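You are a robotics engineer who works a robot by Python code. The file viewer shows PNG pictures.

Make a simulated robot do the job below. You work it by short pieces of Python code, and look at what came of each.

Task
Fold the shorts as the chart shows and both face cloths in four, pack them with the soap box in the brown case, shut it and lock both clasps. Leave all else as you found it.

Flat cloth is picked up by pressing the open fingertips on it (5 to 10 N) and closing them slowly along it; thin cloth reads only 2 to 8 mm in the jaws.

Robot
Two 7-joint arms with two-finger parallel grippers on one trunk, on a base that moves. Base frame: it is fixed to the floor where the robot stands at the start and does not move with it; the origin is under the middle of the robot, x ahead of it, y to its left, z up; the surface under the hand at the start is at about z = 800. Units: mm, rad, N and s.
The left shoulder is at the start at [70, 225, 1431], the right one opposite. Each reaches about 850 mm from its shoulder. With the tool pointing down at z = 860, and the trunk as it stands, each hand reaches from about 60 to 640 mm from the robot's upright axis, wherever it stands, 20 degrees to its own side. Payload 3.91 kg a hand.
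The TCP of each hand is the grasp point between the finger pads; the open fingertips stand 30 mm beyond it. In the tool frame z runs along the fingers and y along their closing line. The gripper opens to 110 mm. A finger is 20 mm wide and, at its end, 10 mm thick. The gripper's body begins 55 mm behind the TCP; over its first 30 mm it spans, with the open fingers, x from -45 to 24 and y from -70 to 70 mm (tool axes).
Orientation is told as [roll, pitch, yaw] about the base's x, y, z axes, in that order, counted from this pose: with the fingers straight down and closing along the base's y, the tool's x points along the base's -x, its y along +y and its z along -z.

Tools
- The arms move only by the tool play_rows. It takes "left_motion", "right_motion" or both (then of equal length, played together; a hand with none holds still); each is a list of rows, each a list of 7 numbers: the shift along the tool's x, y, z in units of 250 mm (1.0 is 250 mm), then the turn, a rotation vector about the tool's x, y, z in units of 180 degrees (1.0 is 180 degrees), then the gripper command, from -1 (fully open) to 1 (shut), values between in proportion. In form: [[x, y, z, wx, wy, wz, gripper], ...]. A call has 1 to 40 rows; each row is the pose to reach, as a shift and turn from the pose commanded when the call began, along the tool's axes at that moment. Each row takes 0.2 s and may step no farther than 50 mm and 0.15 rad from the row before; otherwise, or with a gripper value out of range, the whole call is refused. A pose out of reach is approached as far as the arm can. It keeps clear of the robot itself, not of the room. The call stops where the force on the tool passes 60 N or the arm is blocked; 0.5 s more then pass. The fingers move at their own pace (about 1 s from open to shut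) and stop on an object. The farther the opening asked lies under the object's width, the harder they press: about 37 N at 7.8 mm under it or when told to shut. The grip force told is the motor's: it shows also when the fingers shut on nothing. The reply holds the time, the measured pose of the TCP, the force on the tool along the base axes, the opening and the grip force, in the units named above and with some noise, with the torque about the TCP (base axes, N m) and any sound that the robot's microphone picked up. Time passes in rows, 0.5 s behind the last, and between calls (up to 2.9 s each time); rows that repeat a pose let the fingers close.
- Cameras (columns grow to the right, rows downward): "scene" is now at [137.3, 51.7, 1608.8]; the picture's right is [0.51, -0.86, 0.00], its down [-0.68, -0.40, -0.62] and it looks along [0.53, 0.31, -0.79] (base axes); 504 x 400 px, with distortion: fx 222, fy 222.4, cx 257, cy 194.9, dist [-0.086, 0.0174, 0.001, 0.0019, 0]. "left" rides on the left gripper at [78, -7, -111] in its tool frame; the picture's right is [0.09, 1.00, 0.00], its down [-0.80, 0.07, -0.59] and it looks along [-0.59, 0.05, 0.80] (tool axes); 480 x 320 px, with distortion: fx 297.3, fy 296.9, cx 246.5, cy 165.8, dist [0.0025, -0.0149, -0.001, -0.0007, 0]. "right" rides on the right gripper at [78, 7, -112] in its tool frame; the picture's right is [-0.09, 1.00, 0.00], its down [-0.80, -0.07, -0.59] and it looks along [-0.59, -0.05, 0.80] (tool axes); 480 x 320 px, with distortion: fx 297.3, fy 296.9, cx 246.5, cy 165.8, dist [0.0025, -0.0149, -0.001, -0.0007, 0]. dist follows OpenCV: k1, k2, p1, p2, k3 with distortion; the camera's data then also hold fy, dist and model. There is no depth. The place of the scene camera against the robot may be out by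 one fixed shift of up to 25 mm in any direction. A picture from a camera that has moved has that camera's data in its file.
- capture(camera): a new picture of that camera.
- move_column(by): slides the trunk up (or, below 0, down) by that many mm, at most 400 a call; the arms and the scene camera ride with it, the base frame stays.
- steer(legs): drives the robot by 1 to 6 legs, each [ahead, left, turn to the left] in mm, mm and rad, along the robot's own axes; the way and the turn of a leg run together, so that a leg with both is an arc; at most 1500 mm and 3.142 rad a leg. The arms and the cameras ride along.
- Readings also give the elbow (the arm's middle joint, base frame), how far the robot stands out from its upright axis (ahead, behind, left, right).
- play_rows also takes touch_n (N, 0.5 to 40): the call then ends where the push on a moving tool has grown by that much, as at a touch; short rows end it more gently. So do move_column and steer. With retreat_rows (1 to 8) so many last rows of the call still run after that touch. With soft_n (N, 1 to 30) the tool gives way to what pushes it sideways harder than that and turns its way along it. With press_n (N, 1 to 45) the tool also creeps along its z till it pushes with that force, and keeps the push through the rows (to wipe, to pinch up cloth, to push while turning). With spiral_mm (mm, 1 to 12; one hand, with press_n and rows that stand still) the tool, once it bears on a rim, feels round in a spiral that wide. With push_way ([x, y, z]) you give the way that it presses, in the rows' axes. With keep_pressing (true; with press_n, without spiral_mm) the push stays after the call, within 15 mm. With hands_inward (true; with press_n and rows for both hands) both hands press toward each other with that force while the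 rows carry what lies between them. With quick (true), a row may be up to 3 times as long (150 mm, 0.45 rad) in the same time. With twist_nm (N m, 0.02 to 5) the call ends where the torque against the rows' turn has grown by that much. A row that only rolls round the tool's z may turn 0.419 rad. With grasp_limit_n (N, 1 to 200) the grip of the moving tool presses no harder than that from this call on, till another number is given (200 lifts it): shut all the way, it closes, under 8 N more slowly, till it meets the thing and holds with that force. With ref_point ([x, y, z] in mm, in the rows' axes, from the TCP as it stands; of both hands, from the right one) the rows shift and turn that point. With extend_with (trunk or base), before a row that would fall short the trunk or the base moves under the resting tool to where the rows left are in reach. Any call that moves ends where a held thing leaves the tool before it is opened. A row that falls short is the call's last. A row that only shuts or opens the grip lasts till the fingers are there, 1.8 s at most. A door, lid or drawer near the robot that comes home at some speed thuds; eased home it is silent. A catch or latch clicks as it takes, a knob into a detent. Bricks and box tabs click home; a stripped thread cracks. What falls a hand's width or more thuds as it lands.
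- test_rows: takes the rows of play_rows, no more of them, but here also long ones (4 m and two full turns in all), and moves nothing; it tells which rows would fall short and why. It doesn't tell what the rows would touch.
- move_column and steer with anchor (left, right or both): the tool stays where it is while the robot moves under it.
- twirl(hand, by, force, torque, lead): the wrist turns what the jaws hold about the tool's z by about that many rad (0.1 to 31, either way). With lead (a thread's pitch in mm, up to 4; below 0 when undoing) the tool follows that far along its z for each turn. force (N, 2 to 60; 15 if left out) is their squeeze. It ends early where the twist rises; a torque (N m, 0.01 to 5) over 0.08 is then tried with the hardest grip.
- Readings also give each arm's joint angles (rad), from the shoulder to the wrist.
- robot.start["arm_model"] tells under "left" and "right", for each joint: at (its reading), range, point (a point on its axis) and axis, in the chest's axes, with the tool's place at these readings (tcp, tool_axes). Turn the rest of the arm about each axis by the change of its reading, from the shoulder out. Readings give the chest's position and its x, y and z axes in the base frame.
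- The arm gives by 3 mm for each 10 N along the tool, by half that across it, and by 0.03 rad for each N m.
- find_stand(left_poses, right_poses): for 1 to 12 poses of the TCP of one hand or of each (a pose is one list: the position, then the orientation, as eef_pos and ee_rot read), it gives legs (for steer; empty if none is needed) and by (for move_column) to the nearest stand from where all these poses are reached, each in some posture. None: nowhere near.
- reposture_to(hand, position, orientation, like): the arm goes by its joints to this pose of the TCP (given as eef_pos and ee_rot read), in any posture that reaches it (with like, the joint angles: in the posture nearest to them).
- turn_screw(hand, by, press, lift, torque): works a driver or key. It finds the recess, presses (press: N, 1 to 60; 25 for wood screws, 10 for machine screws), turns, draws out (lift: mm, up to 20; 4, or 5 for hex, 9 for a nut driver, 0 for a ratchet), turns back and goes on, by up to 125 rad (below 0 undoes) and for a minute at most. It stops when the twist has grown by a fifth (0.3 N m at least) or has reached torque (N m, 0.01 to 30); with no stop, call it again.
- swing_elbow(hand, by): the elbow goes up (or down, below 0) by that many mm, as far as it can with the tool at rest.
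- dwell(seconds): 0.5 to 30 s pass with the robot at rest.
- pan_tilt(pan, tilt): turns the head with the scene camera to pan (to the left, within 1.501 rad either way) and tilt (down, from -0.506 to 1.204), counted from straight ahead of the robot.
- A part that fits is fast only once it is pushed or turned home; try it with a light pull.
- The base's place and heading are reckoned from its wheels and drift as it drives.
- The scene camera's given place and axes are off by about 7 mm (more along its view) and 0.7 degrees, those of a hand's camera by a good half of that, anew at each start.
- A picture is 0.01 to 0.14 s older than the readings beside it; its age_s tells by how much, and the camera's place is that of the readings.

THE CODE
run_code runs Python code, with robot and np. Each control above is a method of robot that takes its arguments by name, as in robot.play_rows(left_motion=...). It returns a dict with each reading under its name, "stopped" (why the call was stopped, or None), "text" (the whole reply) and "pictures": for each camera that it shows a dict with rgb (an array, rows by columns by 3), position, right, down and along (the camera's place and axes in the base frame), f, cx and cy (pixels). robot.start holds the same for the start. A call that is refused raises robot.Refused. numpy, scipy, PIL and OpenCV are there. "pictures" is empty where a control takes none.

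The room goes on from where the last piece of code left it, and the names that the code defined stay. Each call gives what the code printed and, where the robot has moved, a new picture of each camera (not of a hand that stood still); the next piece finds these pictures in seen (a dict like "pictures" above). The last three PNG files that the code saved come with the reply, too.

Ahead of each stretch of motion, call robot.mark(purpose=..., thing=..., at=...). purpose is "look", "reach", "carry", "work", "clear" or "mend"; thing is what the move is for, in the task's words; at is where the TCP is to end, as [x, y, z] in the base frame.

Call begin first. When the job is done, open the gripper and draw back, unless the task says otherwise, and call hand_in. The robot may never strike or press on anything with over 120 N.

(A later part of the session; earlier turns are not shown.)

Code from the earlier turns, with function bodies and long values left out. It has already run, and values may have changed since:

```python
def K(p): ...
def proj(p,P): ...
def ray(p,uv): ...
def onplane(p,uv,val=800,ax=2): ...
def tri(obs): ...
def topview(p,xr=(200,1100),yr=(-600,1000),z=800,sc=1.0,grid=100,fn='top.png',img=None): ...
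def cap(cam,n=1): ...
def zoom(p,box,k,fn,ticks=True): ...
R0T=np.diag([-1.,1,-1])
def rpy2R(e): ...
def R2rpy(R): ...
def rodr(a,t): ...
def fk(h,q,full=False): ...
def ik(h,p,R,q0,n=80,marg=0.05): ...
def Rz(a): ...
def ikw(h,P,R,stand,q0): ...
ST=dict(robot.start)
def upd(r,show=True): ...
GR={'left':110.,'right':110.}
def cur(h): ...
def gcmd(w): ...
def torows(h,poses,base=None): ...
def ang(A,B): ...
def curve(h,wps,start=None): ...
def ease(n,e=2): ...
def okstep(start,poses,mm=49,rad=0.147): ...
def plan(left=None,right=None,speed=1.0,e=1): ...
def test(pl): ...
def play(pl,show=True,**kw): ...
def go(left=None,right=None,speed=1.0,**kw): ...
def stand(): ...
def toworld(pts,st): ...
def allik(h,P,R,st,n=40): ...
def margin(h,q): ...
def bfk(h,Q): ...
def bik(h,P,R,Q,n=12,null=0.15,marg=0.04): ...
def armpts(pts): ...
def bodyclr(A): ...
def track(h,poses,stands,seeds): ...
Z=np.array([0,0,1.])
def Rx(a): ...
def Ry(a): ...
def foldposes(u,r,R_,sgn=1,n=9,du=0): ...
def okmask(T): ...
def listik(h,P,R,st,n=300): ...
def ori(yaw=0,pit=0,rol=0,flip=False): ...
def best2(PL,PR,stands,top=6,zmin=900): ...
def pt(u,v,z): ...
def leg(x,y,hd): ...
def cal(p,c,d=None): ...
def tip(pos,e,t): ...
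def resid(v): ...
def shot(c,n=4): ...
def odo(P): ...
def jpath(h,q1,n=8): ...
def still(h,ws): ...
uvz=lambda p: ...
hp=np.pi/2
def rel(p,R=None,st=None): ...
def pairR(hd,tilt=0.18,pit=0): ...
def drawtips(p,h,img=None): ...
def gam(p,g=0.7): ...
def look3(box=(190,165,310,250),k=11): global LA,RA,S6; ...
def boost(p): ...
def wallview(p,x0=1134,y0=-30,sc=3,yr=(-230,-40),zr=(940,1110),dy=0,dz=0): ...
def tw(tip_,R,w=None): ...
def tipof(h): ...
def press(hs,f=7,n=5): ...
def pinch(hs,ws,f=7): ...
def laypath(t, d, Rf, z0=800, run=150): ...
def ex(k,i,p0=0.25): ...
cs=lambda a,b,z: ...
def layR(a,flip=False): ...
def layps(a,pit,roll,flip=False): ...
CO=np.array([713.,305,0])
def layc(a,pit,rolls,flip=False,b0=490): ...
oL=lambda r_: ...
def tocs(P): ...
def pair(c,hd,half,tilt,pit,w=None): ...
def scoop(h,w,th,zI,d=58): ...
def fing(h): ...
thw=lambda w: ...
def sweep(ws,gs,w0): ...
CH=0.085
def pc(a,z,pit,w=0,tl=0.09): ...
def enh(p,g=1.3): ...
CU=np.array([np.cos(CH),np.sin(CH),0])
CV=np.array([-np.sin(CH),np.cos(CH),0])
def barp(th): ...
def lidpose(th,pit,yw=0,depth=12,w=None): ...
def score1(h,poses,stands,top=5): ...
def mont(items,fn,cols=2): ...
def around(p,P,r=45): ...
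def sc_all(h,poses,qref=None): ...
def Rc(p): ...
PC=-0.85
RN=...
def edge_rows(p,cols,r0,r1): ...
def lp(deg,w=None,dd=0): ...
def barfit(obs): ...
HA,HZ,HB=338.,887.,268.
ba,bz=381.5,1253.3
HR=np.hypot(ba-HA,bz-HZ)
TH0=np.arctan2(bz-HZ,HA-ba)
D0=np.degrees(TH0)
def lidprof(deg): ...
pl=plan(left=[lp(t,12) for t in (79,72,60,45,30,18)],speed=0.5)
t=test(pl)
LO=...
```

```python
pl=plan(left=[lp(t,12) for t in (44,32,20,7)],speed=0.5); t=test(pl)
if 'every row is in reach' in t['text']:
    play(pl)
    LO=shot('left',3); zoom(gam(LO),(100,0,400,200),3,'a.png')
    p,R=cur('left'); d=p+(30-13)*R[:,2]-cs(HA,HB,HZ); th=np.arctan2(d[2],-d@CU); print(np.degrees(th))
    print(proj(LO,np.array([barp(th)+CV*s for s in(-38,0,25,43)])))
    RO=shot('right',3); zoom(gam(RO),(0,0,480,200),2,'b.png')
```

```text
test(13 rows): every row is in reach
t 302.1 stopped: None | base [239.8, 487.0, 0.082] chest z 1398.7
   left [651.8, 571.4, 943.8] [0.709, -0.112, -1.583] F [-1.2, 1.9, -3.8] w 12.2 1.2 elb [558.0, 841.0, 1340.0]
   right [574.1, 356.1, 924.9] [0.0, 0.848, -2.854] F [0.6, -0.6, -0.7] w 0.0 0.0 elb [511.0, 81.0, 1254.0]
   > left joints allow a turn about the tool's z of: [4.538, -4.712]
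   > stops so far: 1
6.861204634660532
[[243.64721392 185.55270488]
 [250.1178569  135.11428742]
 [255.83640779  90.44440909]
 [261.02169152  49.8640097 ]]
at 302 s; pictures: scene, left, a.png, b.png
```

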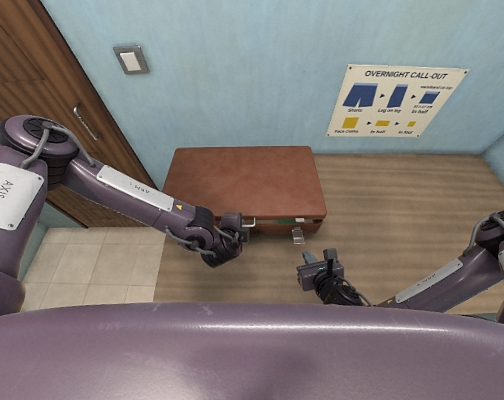

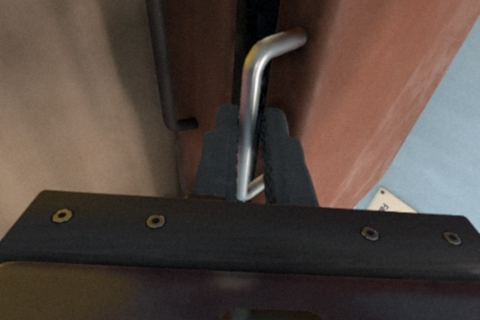

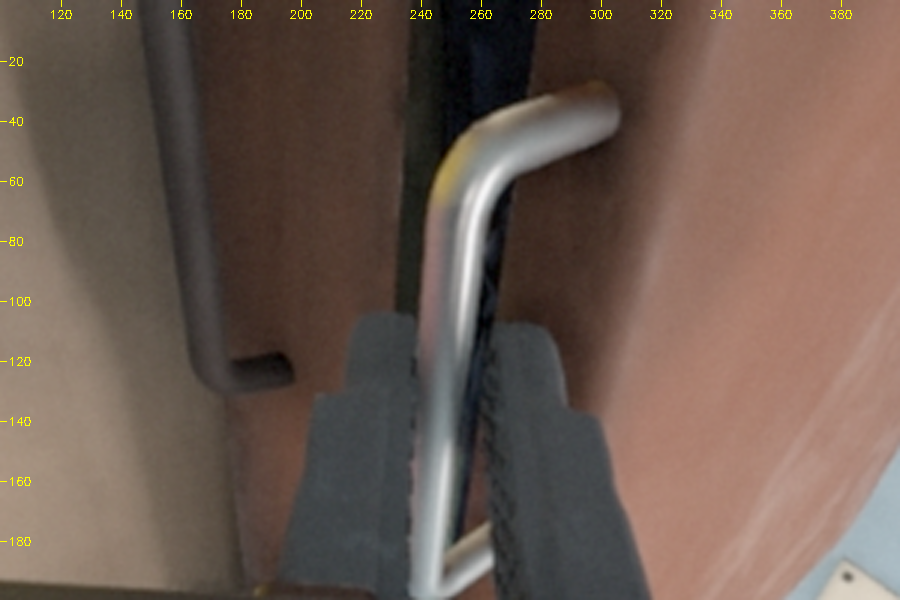

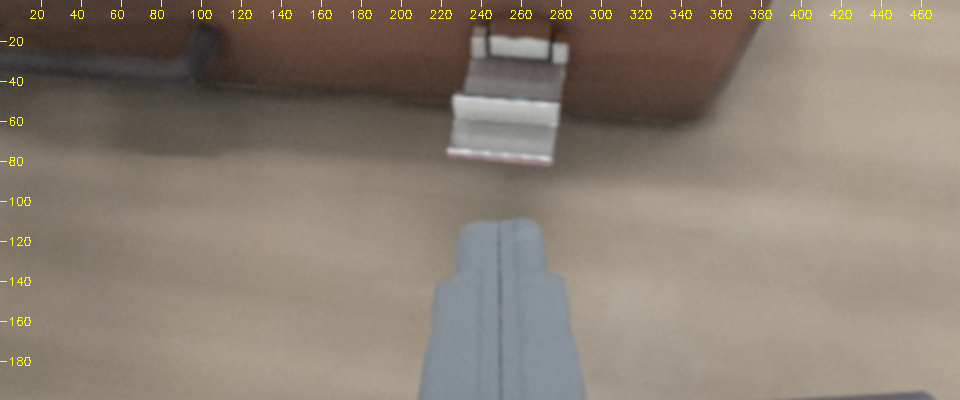

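```python
r=go(left=[lp(4,12,-1),lp(0.7,12,-2)],speed=0.15,touch_n=8)
LO=shot('left',3); zoom(gam(LO),(100,0,400,200),3,'a.png')
p,R=cur('left'); d=p+(30-13)*R[:,2]-cs(HA,HB,HZ); th=np.arctan2(d[2],-d@CU); print(np.degrees(th),tocs(p+17*R[:,2]))
SO=shot('scene',8); zoom(enh(SO),(150,130,340,260),5,'b.png')
```

```text
t 304.2 stopped: None | base [239.9, 487.0, 0.082] chest z 1398.7
   left [647.8, 571.2, 907.3] [0.686, -0.113, -1.579] F [-1.6, 2.6, 0.9] w 11.8 0.3 elb [545.0, 847.0, 1305.0]
   right [574.2, 356.1, 924.8] [0.0, 0.848, -2.854] F [-0.3, -0.6, -0.2] w 0.0 0.1 elb [511.0, 81.0, 1254.0]
   > left joints allow a turn about the tool's z of: [4.363, -4.712]
   > stops so far: 1
1.1200384193223767 [[-32. 268. 894.]]
at 304 s; pictures: scene, left, a.png, b.png
```

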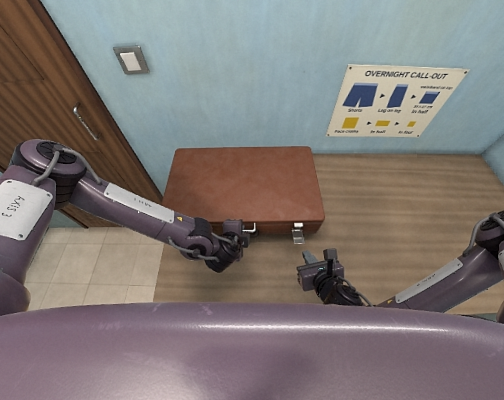

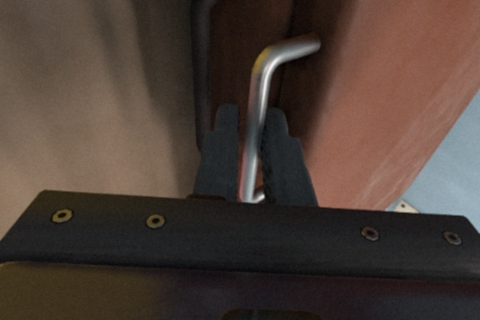

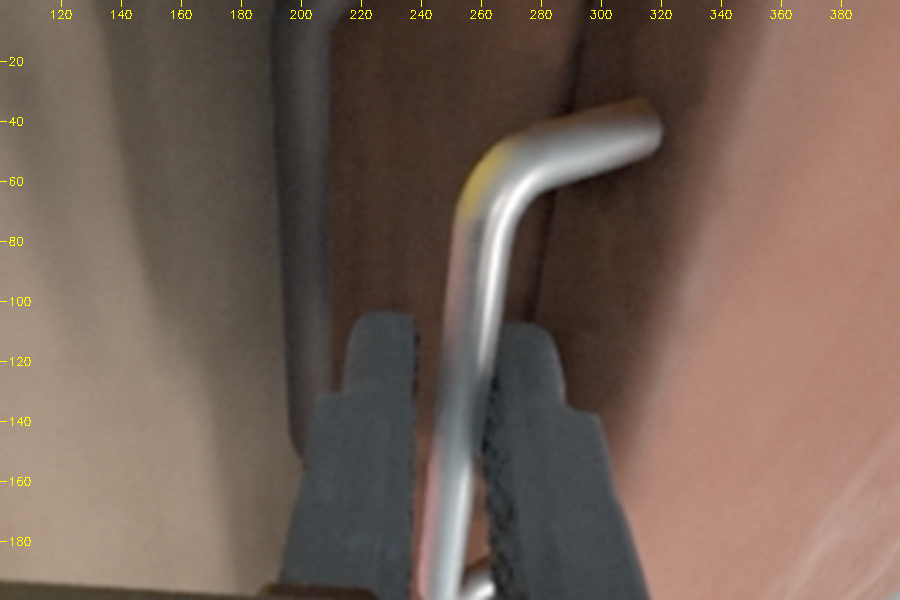

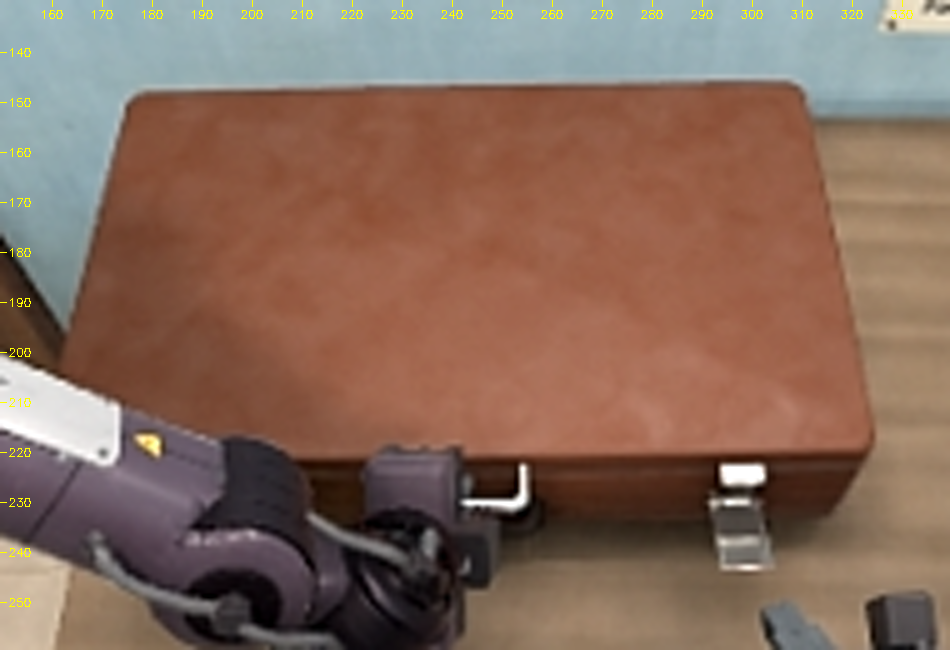

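```python
p,R=cur('left')
Rtop=Rz(CH)@Ry(-0.1)@Rx(-0.15)@Rz(-hp)@R0T
wl=[(p-R[:,2]*32+Z*2,R,15),tw(cs(-25,245,955),Rz(CH)@Ry(-0.4)@Rx(-0.15)@Rz(-hp)@R0T,8),tw(cs(35,185,950),Rtop,0),tw(cs(55,165,925),Rtop,0)]
Rk=ori(CH+0.15,PC,0,True)
wr=[tw(cs(-104,71,872),Rk,0),tw(cs(-90,73,852),Rk,0)]
pl=plan(left=wl,right=wr,speed=0.6); t=test(pl)
if 'every row is in reach' in t['text']:
    robot.mark(purpose="reach",thing="right clasp",at=list(map(float,tw(cs(-66,75,846),Rk)[0].round())))
    play(pl,grasp_limit_n=200)
    RP=shot('right',5); zoom(gam(RP),(170,0,350,170),5,'a.png')
    LP=shot('left',5); zoom(gam(LP),(0,0,480,220),2,'b.png')
```

```text
test(9 rows): every row is in reach
t 307.0 stopped: None | base [239.8, 487.0, 0.082] chest z 1399.2
   left [749.9, 477.3, 954.7] [0.1, -0.154, -1.505] F [-0.2, 0.9, 0.2] w 0.0 28.5 elb [572.0, 750.0, 1299.0]
   right [595.6, 364.8, 872.4] [0.0, 0.846, -2.906] F [-0.3, 0.5, 0.9] w 0.0 0.0 elb [468.0, 79.0, 1214.0]
   > left joints allow a turn about the tool's z of: [4.538, -3.142]
   > right joints allow a turn about the tool's z of: [6.283, -1.047]
   > stops so far: 1
at 307 s; pictures: scene, right, left, a.png, b.png
```

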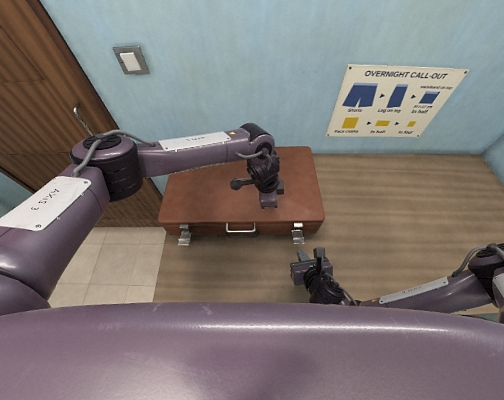

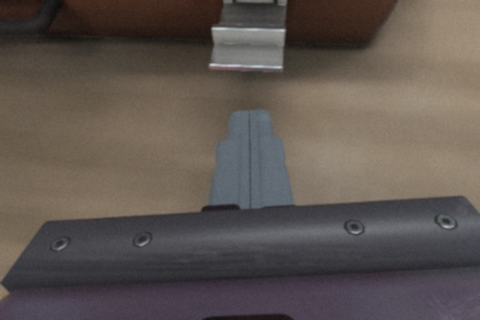

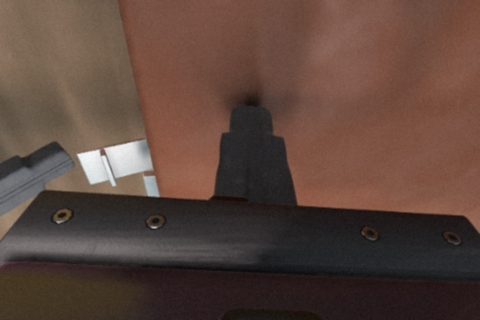

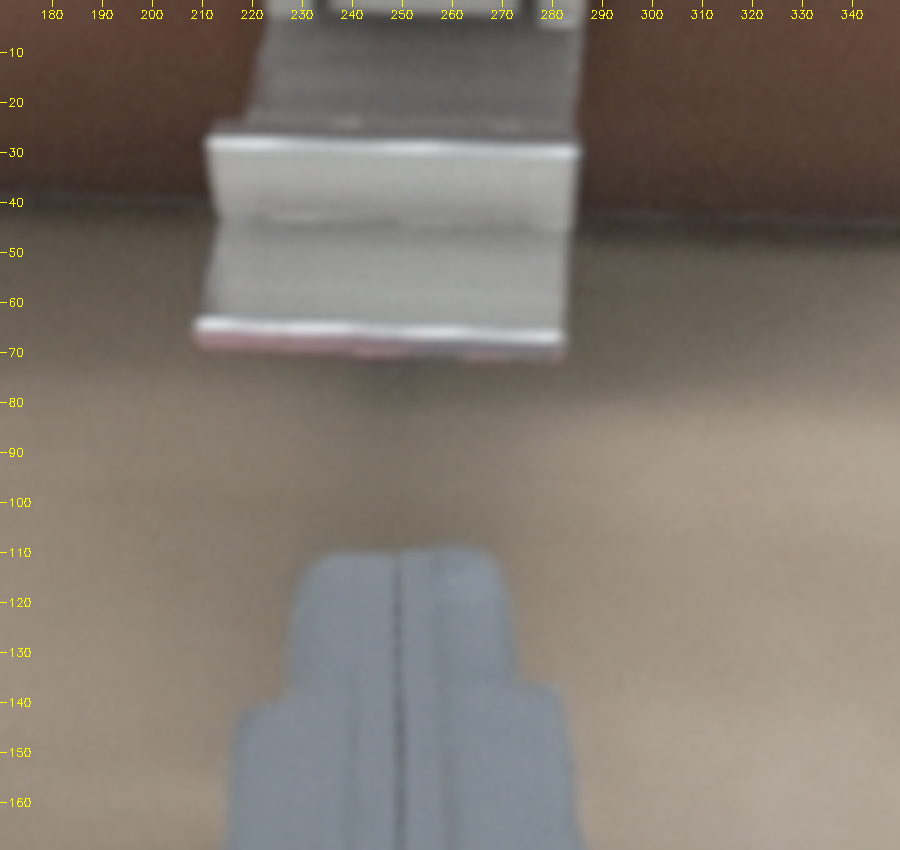

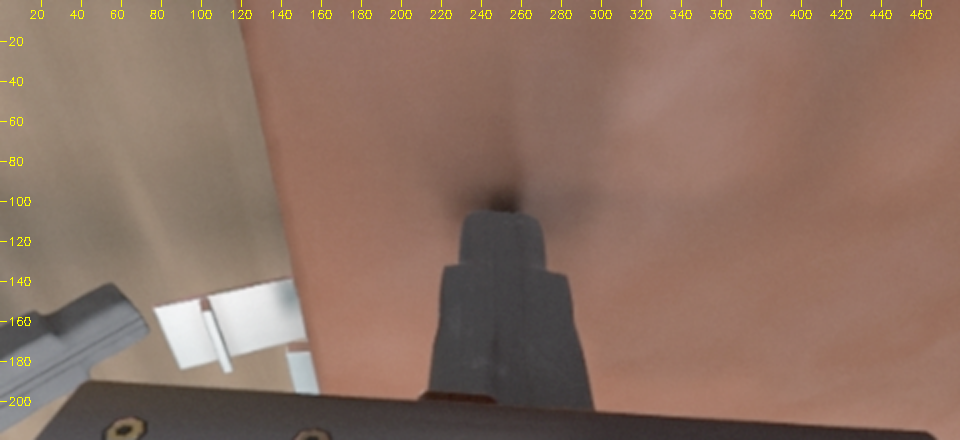

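```python
for k,o in {'tip+y':[(RP,(209,65)),(RN,(223.5,75)),(LP,(76.5,153))],'tip-y':[(RP,(282,67.5)),(RN,(275.5,79)),(LP,(89,184))],'rib+y':[(RP,(211,28)),(RN,(226,48)),(LP,(102,155))],'rib-y':[(RP,(285,30)),(RN,(279,51.5)),(LP,(113,185))]}.items():
    X,e=tri(o); print(k,tocs(X)[0],X[2],e)
robot.mark(purpose="work",thing="lid of the case",at=list(map(float,tw(cs(55,165,909),Rtop)[0].round())))
r=upd(robot.play_rows(left_motion=still('left',[0]*7),press_n=24,keep_pressing=True))
print(tocs(tipof('left')))
```

```text
tip+y [-68.  93. 875.] 875.1 [[-0.2, 1.2], [-0.8, 0.2], [1.0, 0.8]]
tip-y [-68.  58. 877.] 876.6 [[-0.3, 0.8], [-0.8, 0.5], [0.9, 0.8]]
rib+y [-49.  93. 877.] 877.3 [[0.1, 0.5], [-0.3, -0.0], [0.3, 0.3]]
rib-y [-49.  58. 878.] 877.5 [[-0.2, 0.2], [-0.5, 0.6], [0.5, 0.5]]
t 308.6 stopped: None | base [239.8, 487.0, 0.082] chest z 1399.3
   left [751.3, 476.2, 945.1] [0.098, -0.148, -1.505] F [-7.1, 5.7, 23.4] w 0.0 28.3 elb [571.0, 740.0, 1294.0]
   right [594.2, 365.9, 872.0] [0.002, 0.848, -2.904] F [-0.9, -0.2, 0.9] w 0.0 0.0 elb [469.0, 80.0, 1214.0]
   > left joints allow a turn about the tool's z of: [4.538, -3.316]
   > stops so far: 1
[[ 56. 163. 916.]]
at 309 s; pictures: scene, left
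```

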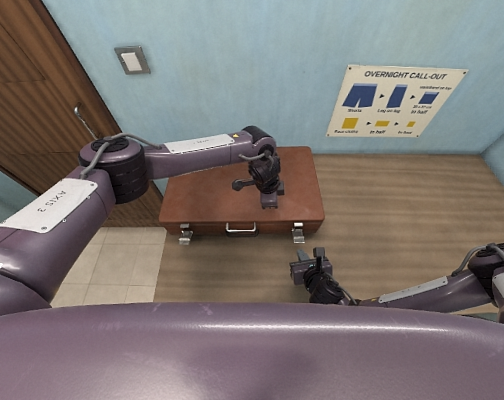

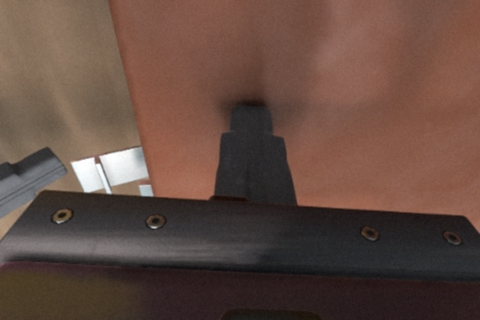

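```python
def edge(a,z,b,R): # pose with the upper edge of the shut fingertips at (a,z)
    return tw(cs(a,b,z)-10*R[:,0],R,0)
print(Rk[:,0])
def arc(b,R,phs,r=47): return [edge(-13-r*np.cos(np.radians(f)),858+r*np.sin(np.radians(f)),b,R) for f in phs]
wr=[edge(-70,854,75,Rk)]+arc(75,Rk,(0,20,41,62))
pl=plan(right=wr,speed=0.25); t=test(pl)
if 'every row is in reach' in t['text']:
    robot.mark(purpose="work",thing="right clasp",at=list(map(float,edge(-19,904,75,Rk)[0].round())))
    play(pl,touch_n=15)
    RP=shot('right',4); zoom(gam(RP),(170,0,350,170),5,'a.png')
    LP=shot('left',4); zoom(gam(LP),(30,110,190,210),6,'b.png')
    print(tocs(tipof('right')+10*cur('right')[1][:,0]))
```

```text
[0.64184307 0.15367245 0.75128041]
test(7 rows): every row is in reach
t 312.8 stopped: None | base [239.8, 487.0, 0.082] chest z 1399.3
   left [751.4, 476.2, 945.1] [0.098, -0.148, -1.505] F [-7.3, 5.8, 22.5] w 0.0 29.1 elb [571.0, 740.0, 1294.0]
   right [643.9, 369.4, 911.4] [0.002, 0.855, -2.909] F [-1.4, -0.1, -1.2] w 0.0 0.1 elb [478.0, 63.0, 1241.0]
   > right joints allow a turn about the tool's z of: [6.283, -1.222]
   > stops so far: 1
[[-34.  74. 899.]]
at 313 s; pictures: scene, right, a.png, b.png
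```

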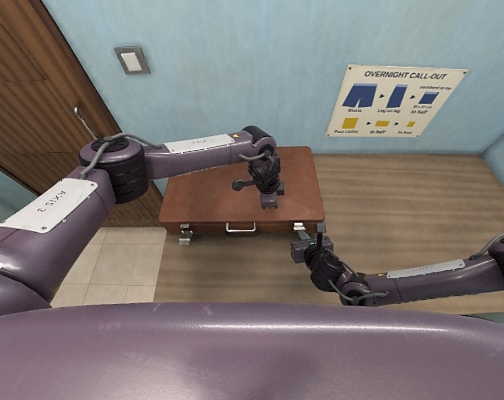

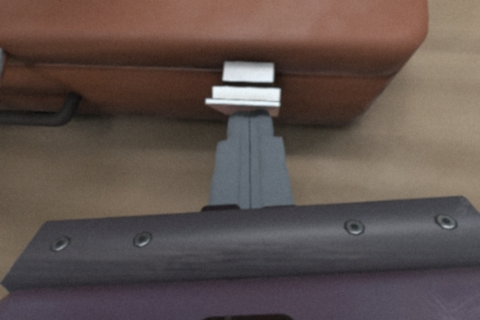

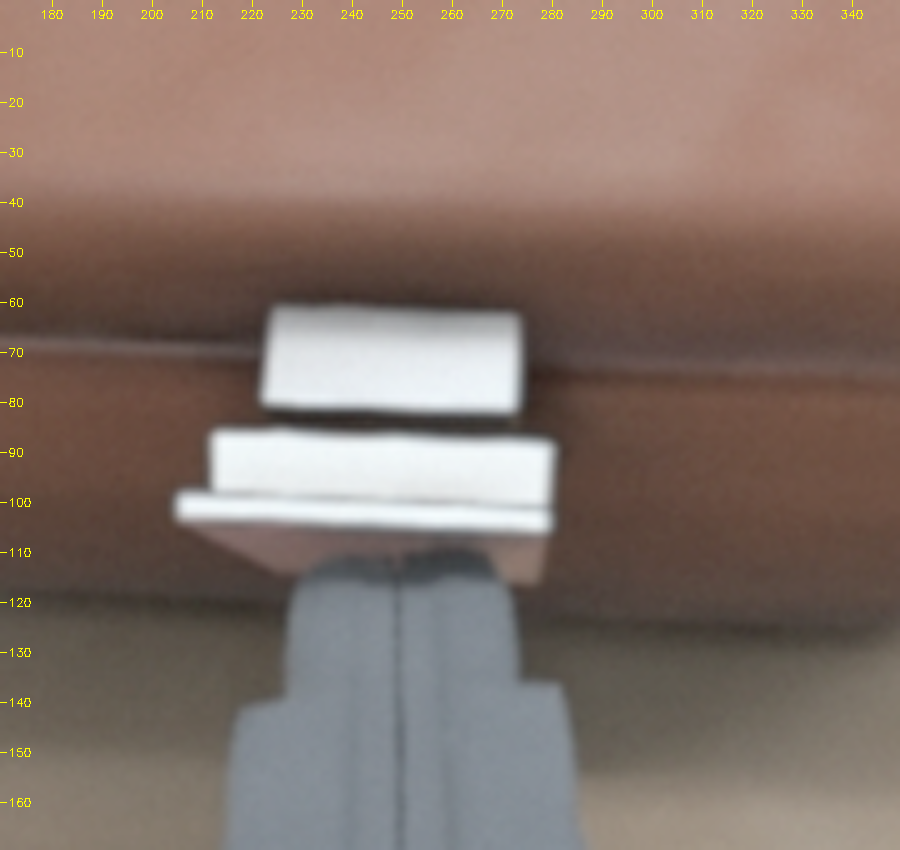

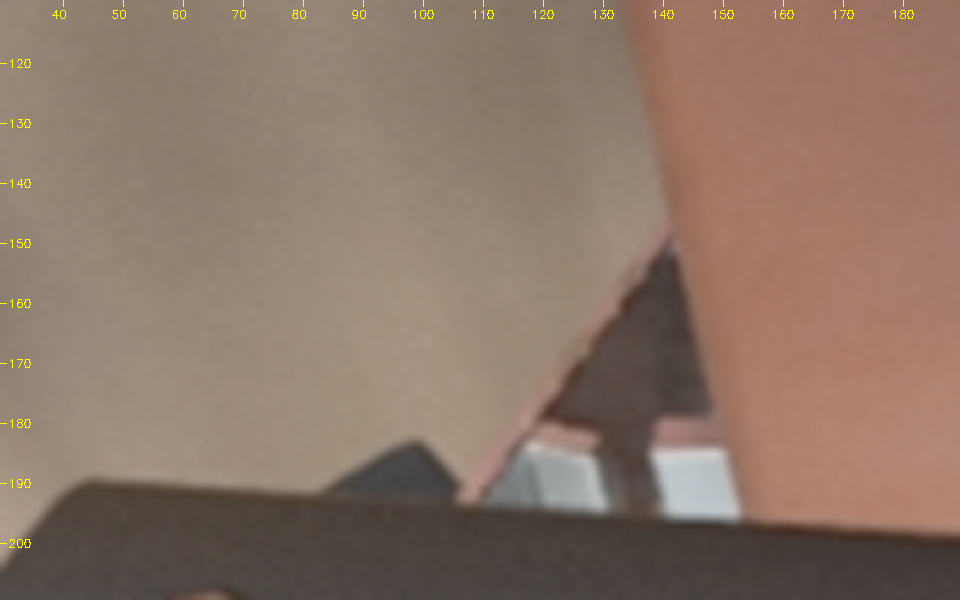

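```python
pl={'right':[edge(a,z,75,Rk) for a,z in((-31,900.5),(-28,901.5),(-25,902.3),(-23,902.8),(-21,903),(-19,903),(-17,903),(-15,903))]}
r=play(pl,touch_n=25); print(r['text'][-400:])
RP=shot('right',4); zoom(gam(RP),(170,0,350,170),5,'a.png')
LP=shot('left',4); zoom(gam(LP),(60,110,220,210),6,'b.png')
print(tocs(tipof('right')+10*cur('right')[1][:,0]))
```

```text
t 314.9 stopped: None | base [239.7, 487.0, 0.082] chest z 1399.2
   left [752.6, 475.8, 945.3] [0.103, -0.147, -1.504] F [-3.4, 6.0, 25.5] w 0.0 28.7 elb [571.0, 738.0, 1294.0]
   right [656.2, 371.5, 913.9] [0.0, 0.831, -2.908] F [-13.0, -1.1, -0.3] w 0.0 0.1 elb [480.0, 60.0, 1247.0]
   > right joints allow a turn about the tool's z of: [6.283, -1.396]
   > stops so far: 1
elbow: [480.0, 60.0, 1247.0]
right joints allow a turn about the tool's z of: [6.283, -1.396]
trunk travel left (down, up): [-894.0, 46.0]
robot x, y, heading: [239.7, 487.0, 0.082]
stands out: [560.0, 260.0, 290.0, 520.0]
chest position: [237.9, 487.5, 1399.2]
chest axes: [[0.9967, 0.0817, 0.0008], [-0.0817, 0.9967, 0.0002], [-0.0008, -0.0002, 1.0]]
head pan, tilt: [-0.002, 0.998]
stops so far: 1
[[-22.  75. 901.]]
at 315 s; pictures: scene, right, a.png, b.png
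```

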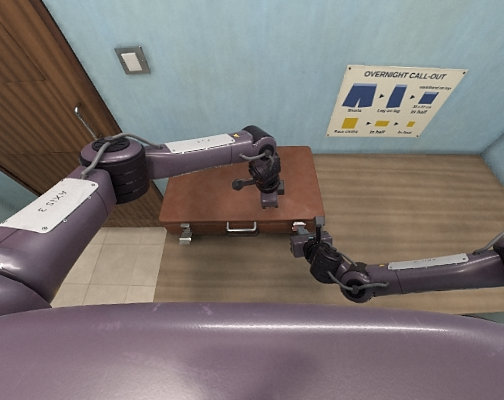

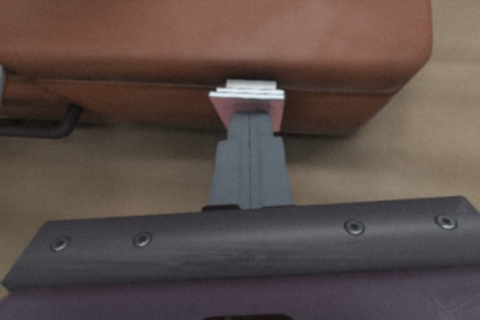

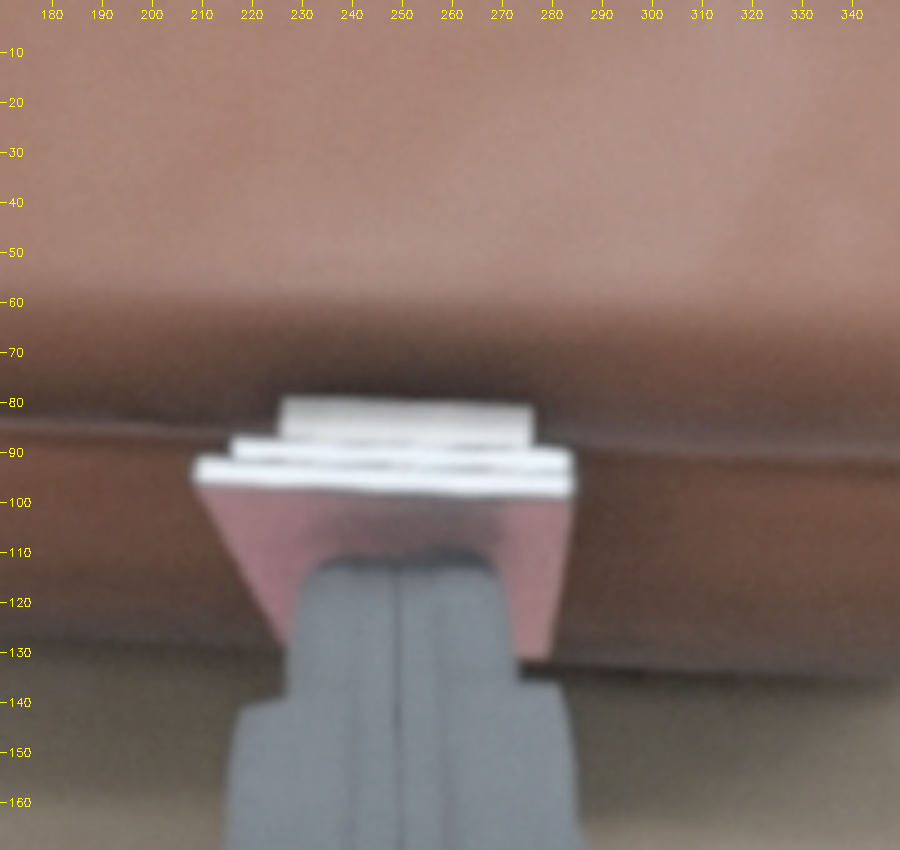

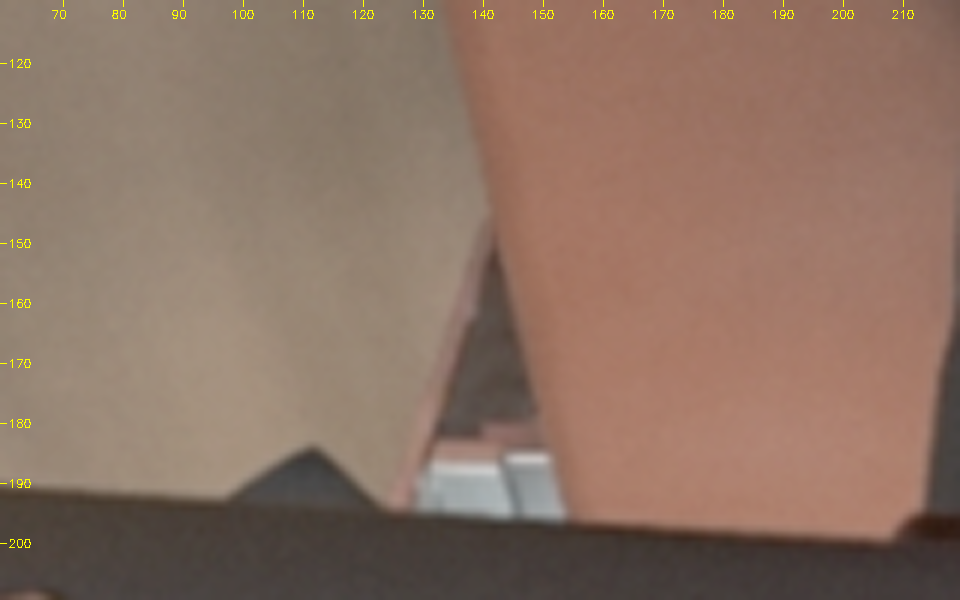

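```python
def nudge(h,ds,dz=0.1,**kw):
    p,R=cur(h); return play({h:[(p+CU*d+Z*d*dz,R,0) for d in ds]},**kw)
r=nudge('right',[2,4,6,8,10],touch_n=20); print([l for l in r['text'].split('\n') if 'sound' in l or 'click' in l or 'heard' in l])
RP=shot('right',4); zoom(gam(RP),(170,0,350,170),5,'a.png')
LP=shot('left',4); zoom(gam(LP),(60,110,220,210),6,'b.png')
print(tocs(tipof('right')+10*cur('right')[1][:,0]))
```

```text
t 316.3 stopped: None | base [239.9, 486.9, 0.082] chest z 1399.3
   left [755.6, 474.9, 945.2] [0.113, -0.15, -1.505] F [2.3, 3.8, 23.5] w 0.0 28.7 elb [571.0, 738.0, 1294.0]
   right [662.3, 371.7, 913.6] [0.0, 0.824, -2.904] F [-19.3, -2.4, -1.6] w 0.0 0.0 elb [481.0, 60.0, 1248.0]
   > right joints allow a turn about the tool's z of: [6.283, -1.571]
   > stops so far: 1
[]
[[-16.  75. 901.]]
at 316 s; pictures: scene, right, a.png, b.png
```

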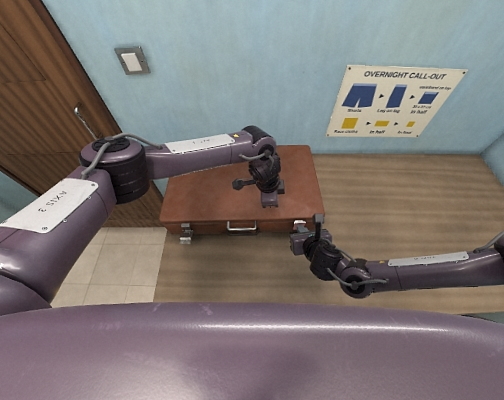

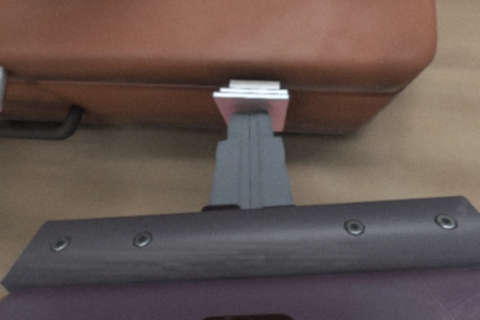

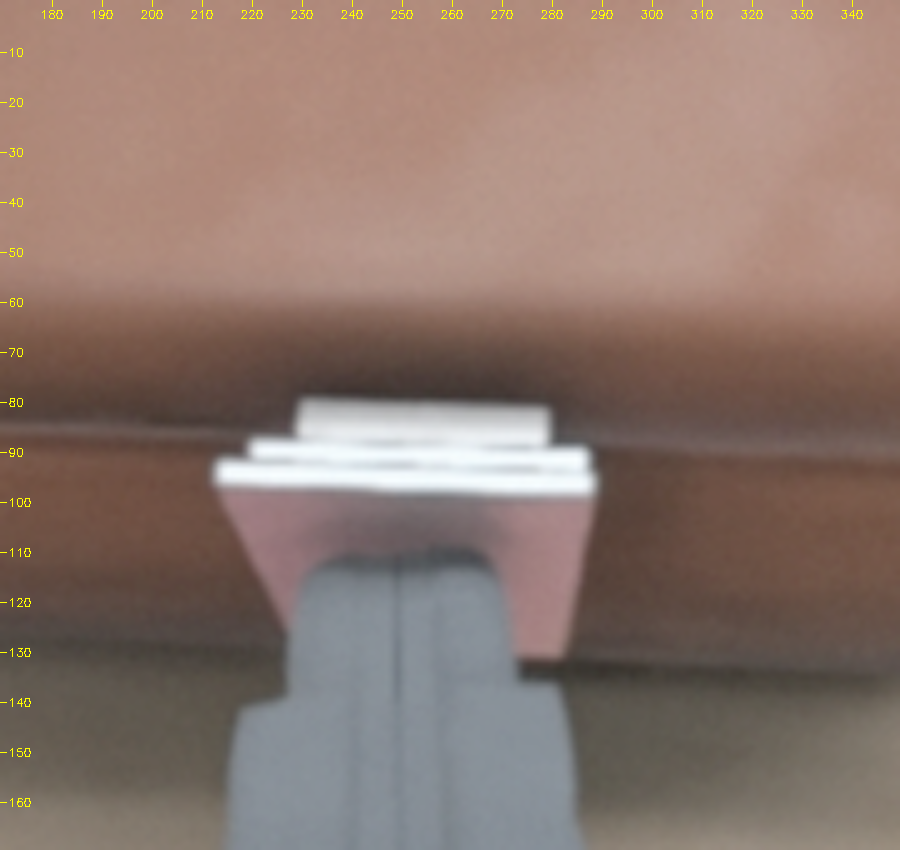

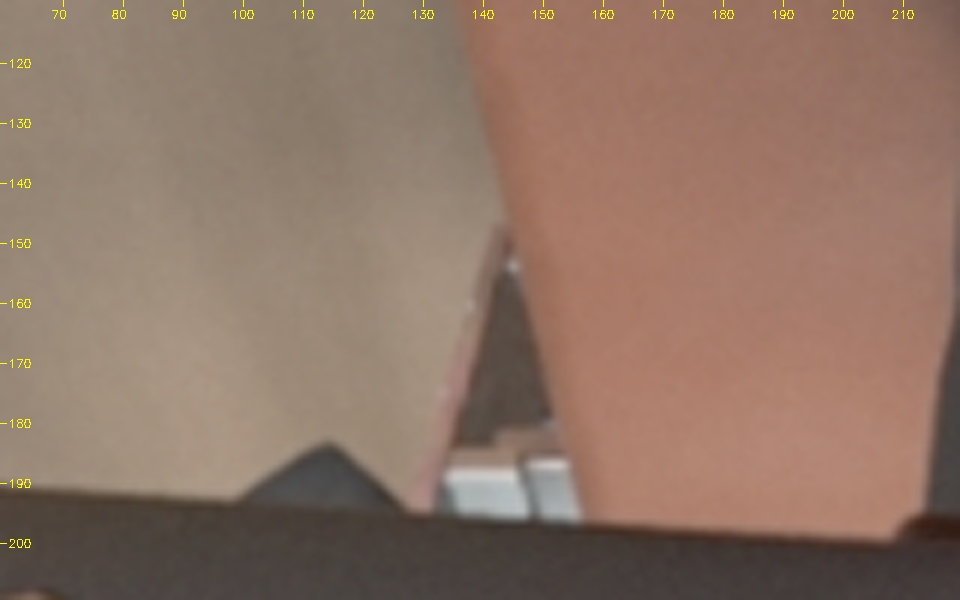

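```python
def onb(p,uvs,b):
    d=ray(p,uvs); o=np.array(p['position']); t=(b-(o-CO)@CV)/(d@CV); P=o+d*t[:,None]; return np.c_[(P-CO)@CU,P[:,2]].round(1)
LP=shot('left',10); RP=shot('right',10)
zoom(gam(LP),(115,135,175,200),14,'b.png'); zoom(gam(RP),(200,65,300,140),9,'a.png')
print('cam',tocs(np.array(LP['position'])),tocs(np.array(RP['position'])))
print('plate edge',onb(LP,[(143,147),(137,168),(130.5,194)],92.5).tolist())
print('rib',onb(LP,[(135,184),(146,184),(134,187.5),(146,187.5)],92.5).tolist())
print('keeper',onb(LP,[(143,182),(153,180.5),(148,186),(154,186)],88.5).tolist())
print(ST.keys())
```

```text
cam [[  36.  256. 1041.]] [[ -71.   60. 1045.]]
plate edge [[-13.1, 859.1], [-14.2, 882.2], [-14.8, 906.8]]
rib [[-13.2, 897.8], [-5.8, 897.9], [-13.4, 901.0], [-5.3, 901.2]]
keeper [[-9.1, 892.5], [-2.3, 891.2], [-5.2, 896.4], [-1.0, 896.5]]
dict_keys(['stopped', 'text', 'clock', 'left_eef_pos', 'left_ee_rot', 'left_force', 'left_moment', 'left_width', 'left_finger_force', 'left_joint angles', 'left_elbow', 'right_eef_pos', 'right_ee_rot', 'right_force', 'right_moment', 'right_width', 'right_finger_force', 'right_joint angles', 'right_elbow', 'trunk travel left (down, up)', 'robot x, y, heading', 'stands out', 'chest position', 'chest axes', 'head pan, tilt', 'pictures', 'arm_model', "left joints allow a turn about the tool's z of", 'stops so far', 'stopped in row 4 (right hand)', "right joints allow a turn about the tool's z of", 'left_mean force', 'right_mean force', 'cut short', 'left hand out of reach, approached as far as the arm can', 'stopped in row 1 (left hand)', 'left_still pressing with'])
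at 316 s; pictures: b.png, a.png
```

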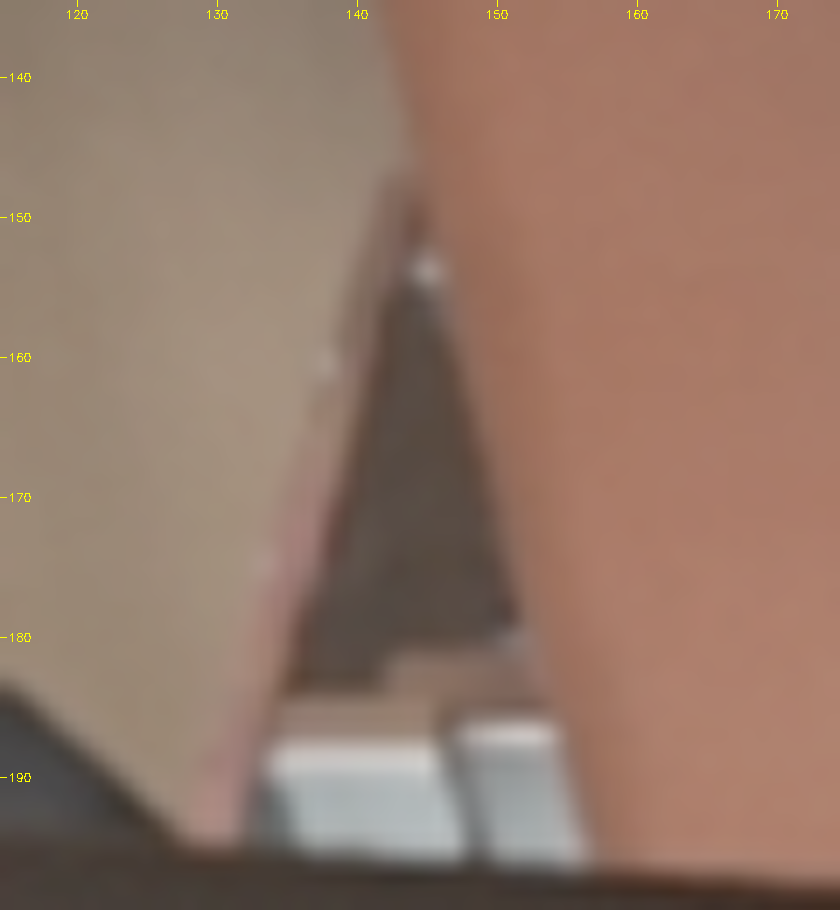

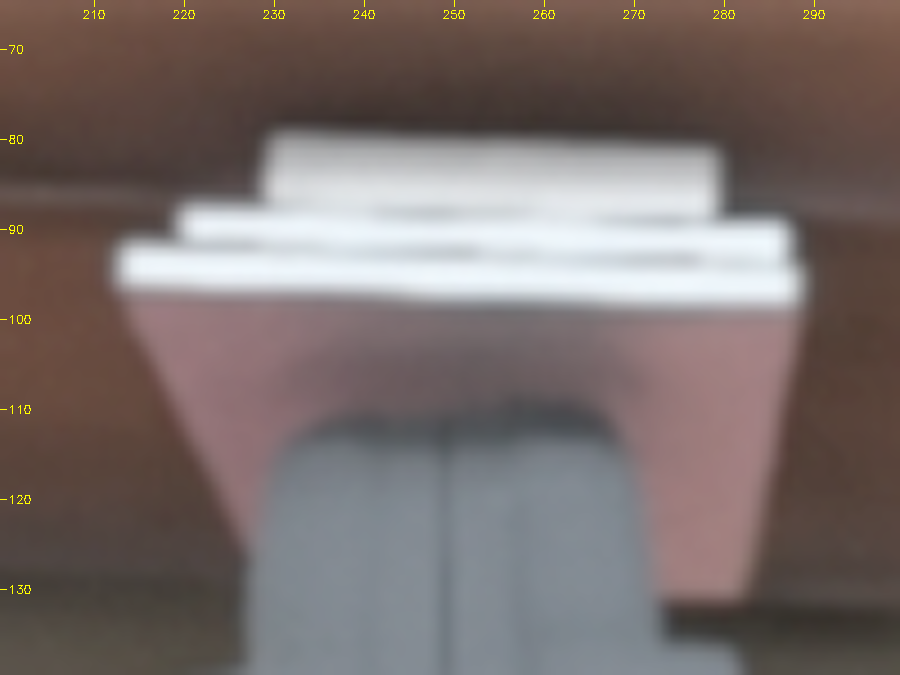

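```python
robot.mark(purpose="work",thing="right clasp",at=list(map(float,cur('right')[0].round())))
p,R=cur('left')
r=upd(robot.play_rows(left_motion=torows('left',[(p-CU*d,R,0) for d in (1,3,5,7,7)]),press_n=35,keep_pressing=True))
r=nudge('right',[3,6,9,12],dz=0.0,touch_n=22); print(r['text'])
RQ=shot('right',8); zoom(gam(RQ),(200,65,300,140),9,'a.png')
LQ=shot('left',8); zoom(gam(LQ),(115,135,175,200),14,'b.png')
print(tocs(tipof('right')+10*cur('right')[1][:,0]))
```

```text
t 317.5 stopped: None | base [239.9, 487.0, 0.082] chest z 1399.4
   left [755.1, 474.8, 945.1] [0.133, -0.15, -1.505] F [10.8, 7.0, 35.1] w 0.0 28.5 elb [571.0, 740.0, 1293.0]
   right [662.3, 372.4, 913.6] [0.0, 0.824, -2.904] F [-19.9, -2.3, -1.5] w 0.0 0.1 elb [481.0, 60.0, 1248.0]
   > left joints allow a turn about the tool's z of: [4.538, -3.316]
   > stops so far: 1
t 318.8 stopped: None | base [239.7, 486.9, 0.082] chest z 1399.3
   left [754.9, 474.8, 945.1] [0.141, -0.15, -1.504] F [13.9, 6.3, 34.5] w 0.0 28.7 elb [570.0, 741.0, 1293.0]
   right [664.9, 373.0, 913.4] [-0.005, 0.815, -2.899] F [-33.8, -5.0, 0.0] w 0.0 0.1 elb [481.0, 59.0, 1250.0]
   > right joints allow a turn about the tool's z of: [6.283, -1.571]
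   > heard: click
   > stops so far: 1
clock: 318.8
left_eef_pos: [754.9, 474.8, 945.1]
left_ee_rot: [0.141, -0.15, -1.504]
left_force: [13.9, 6.3, 34.5]
left_still pressing with: 35
left_moment: [0.14, -0.69, -0.03]
left_width: 0.0
left_finger_force: 28.7
left_joint angles: [1.218, 0.065, -1.719, 1.08, -1.044, -0.258, 0.948]
left_elbow: [570.0, 741.0, 1293.0]
right_eef_pos: [664.9, 373.0, 913.4]
right_ee_rot: [-0.005, 0.815, -2.899]
right_force: [-33.8, -5.0, 0.0]
right_moment: [-0.02, 0.09, 0.15]
right_width: 0.0
right_finger_force: 0.1
right_joint angles: [0.778, 0.892, -1.958, 1.885, 0.541, -0.836, -1.89]
right_elbow: [481.0, 59.0, 1250.0]
right joints allow a turn about the tool's z of: [6.283, -1.571]
trunk travel left (down, up): [-894.0, 46.0]
robot x, y, heading: [239.7, 486.9, 0.082]
stands out: [560.0, 260.0, 300.0, 520.0]
chest position: [235.2, 487.1, 1399.3]
chest axes: [[0.9967, 0.0815, 0.0028], [-0.0815, 0.9967, 0.0003], [-0.0028, -0.0005, 1.0]]
head pan, tilt: [-0.002, 0.998]
heard: click
stops so far: 1
[[-14.  76. 900.]]
at 319 s; pictures: scene, a.png, b.png
```

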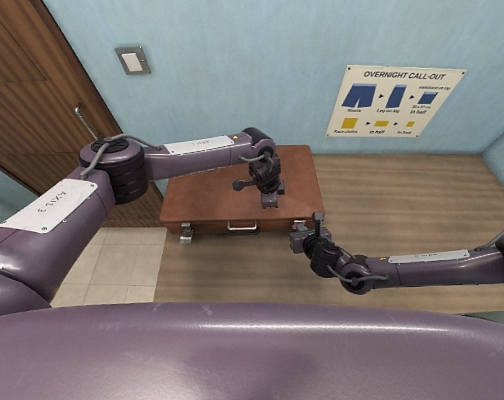

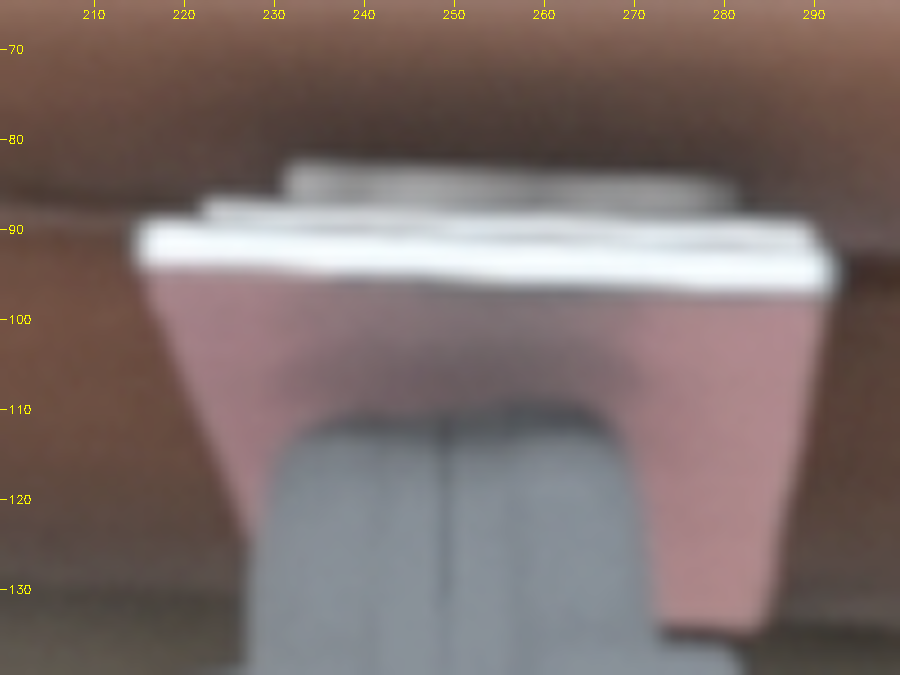

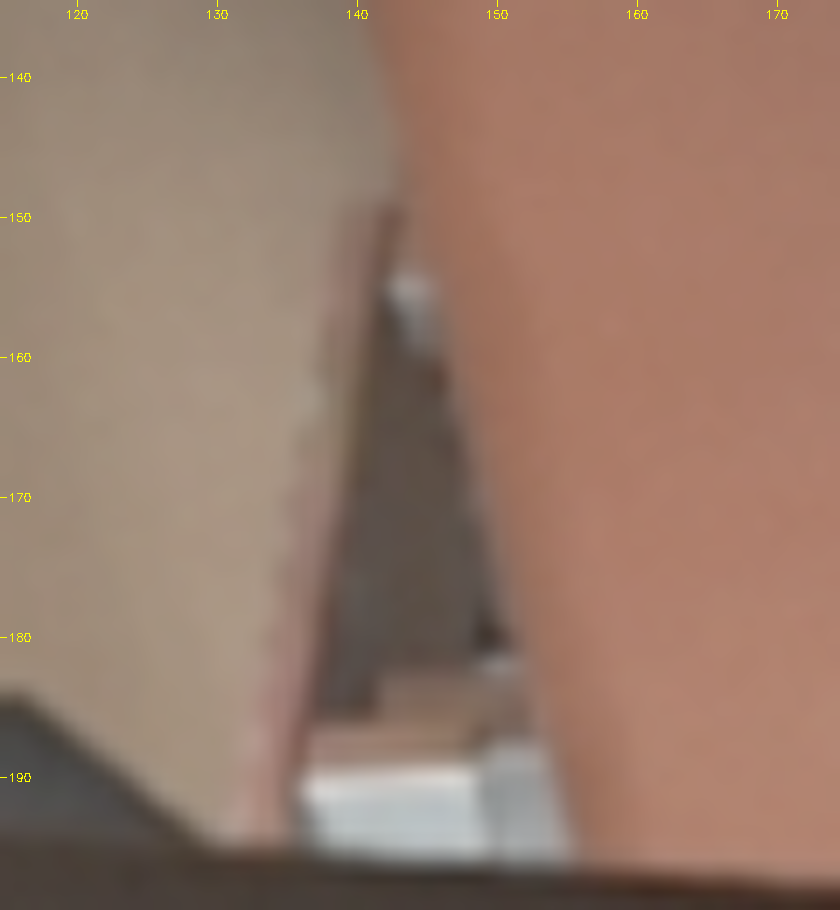

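```python
RkL=ori(CH-0.15,PC,0,True)
RtopR=ori(CH+0.25,-0.1,0.12,True)
pL,RL_=cur('left'); pR,RR_=cur('right')
wl=[(pL+Z*22+CV*8,RL_,0),tw(cs(35,290,965),ori(CH-hp-0.5,-0.25,-0.1),0),tw(cs(-45,420,960),ori(CH-0.6,-0.55,0,True),0),tw(cs(-112,462,905),RkL,0)]
wr=[(pR-CU*22+Z*2,RR_,0),tw(cs(-48,78,950),ori(CH+0.18,-0.6,0.03,True),0),tw(cs(5,170,965),ori(CH+0.22,-0.3,0.08,True),0),tw(cs(45,285,950),RtopR,0)]
pl=plan(left=wl,right=wr,speed=0.7); t=test(pl)
def toolpts(p,R):
    pts=[[0,0,30],[0,0,-20]]+[[x,y,z] for x in(-45,24) for y in(-72,0,72) for z in(-55,-130)]+[[95,0,-111],[0,0,-180],[0,0,-240]]
    return p+np.array(pts,float)@R.T
print([int(np.linalg.norm(toolpts(*a[:2])[:,None]-toolpts(*b[:2])[None],axis=-1).min()) for a,b in zip(pl['left'],pl['right'])])
print([tocs(a[0]+30*a[1][:,2])[0].tolist() for a in pl['right']])
```

```text
test(29 rows): every row is in reach
[76, 95, 111, 129, 150, 170, 180, 180, 182, 169, 154, 137, 121, 108, 100, 99, 103, 95, 93, 97, 100, 101, 109, 115, 121, 131, 145, 163, 172]
[[-28.0, 75.0, 893.0], [-41.0, 75.0, 894.0], [-43.0, 75.0, 897.0], [-44.0, 76.0, 904.0], [-45.0, 76.0, 915.0], [-46.0, 77.0, 928.0], [-47.0, 77.0, 939.0], [-48.0, 78.0, 948.0], [-48.0, 79.0, 951.0], [-46.0, 83.0, 954.0], [-42.0, 90.0, 957.0], [-36.0, 99.0, 959.0], [-29.0, 110.0, 961.0], [-22.0, 122.0, 962.0], [-14.0, 134.0, 964.0], [-6.0, 147.0, 965.0], [0.0, 159.0, 965.0], [5.0, 170.0, 965.0], [10.0, 181.0, 965.0], [14.0, 191.0, 964.0], [18.0, 202.0, 964.0], [23.0, 212.0, 963.0], [27.0, 223.0, 962.0], [30.0, 234.0, 960.0], [34.0, 245.0, 959.0], [38.0, 256.0, 957.0], [41.0, 268.0, 954.0], [44.0, 279.0, 952.0], [45.0, 285.0, 950.0]]
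at 319 s; pictures: scene
```

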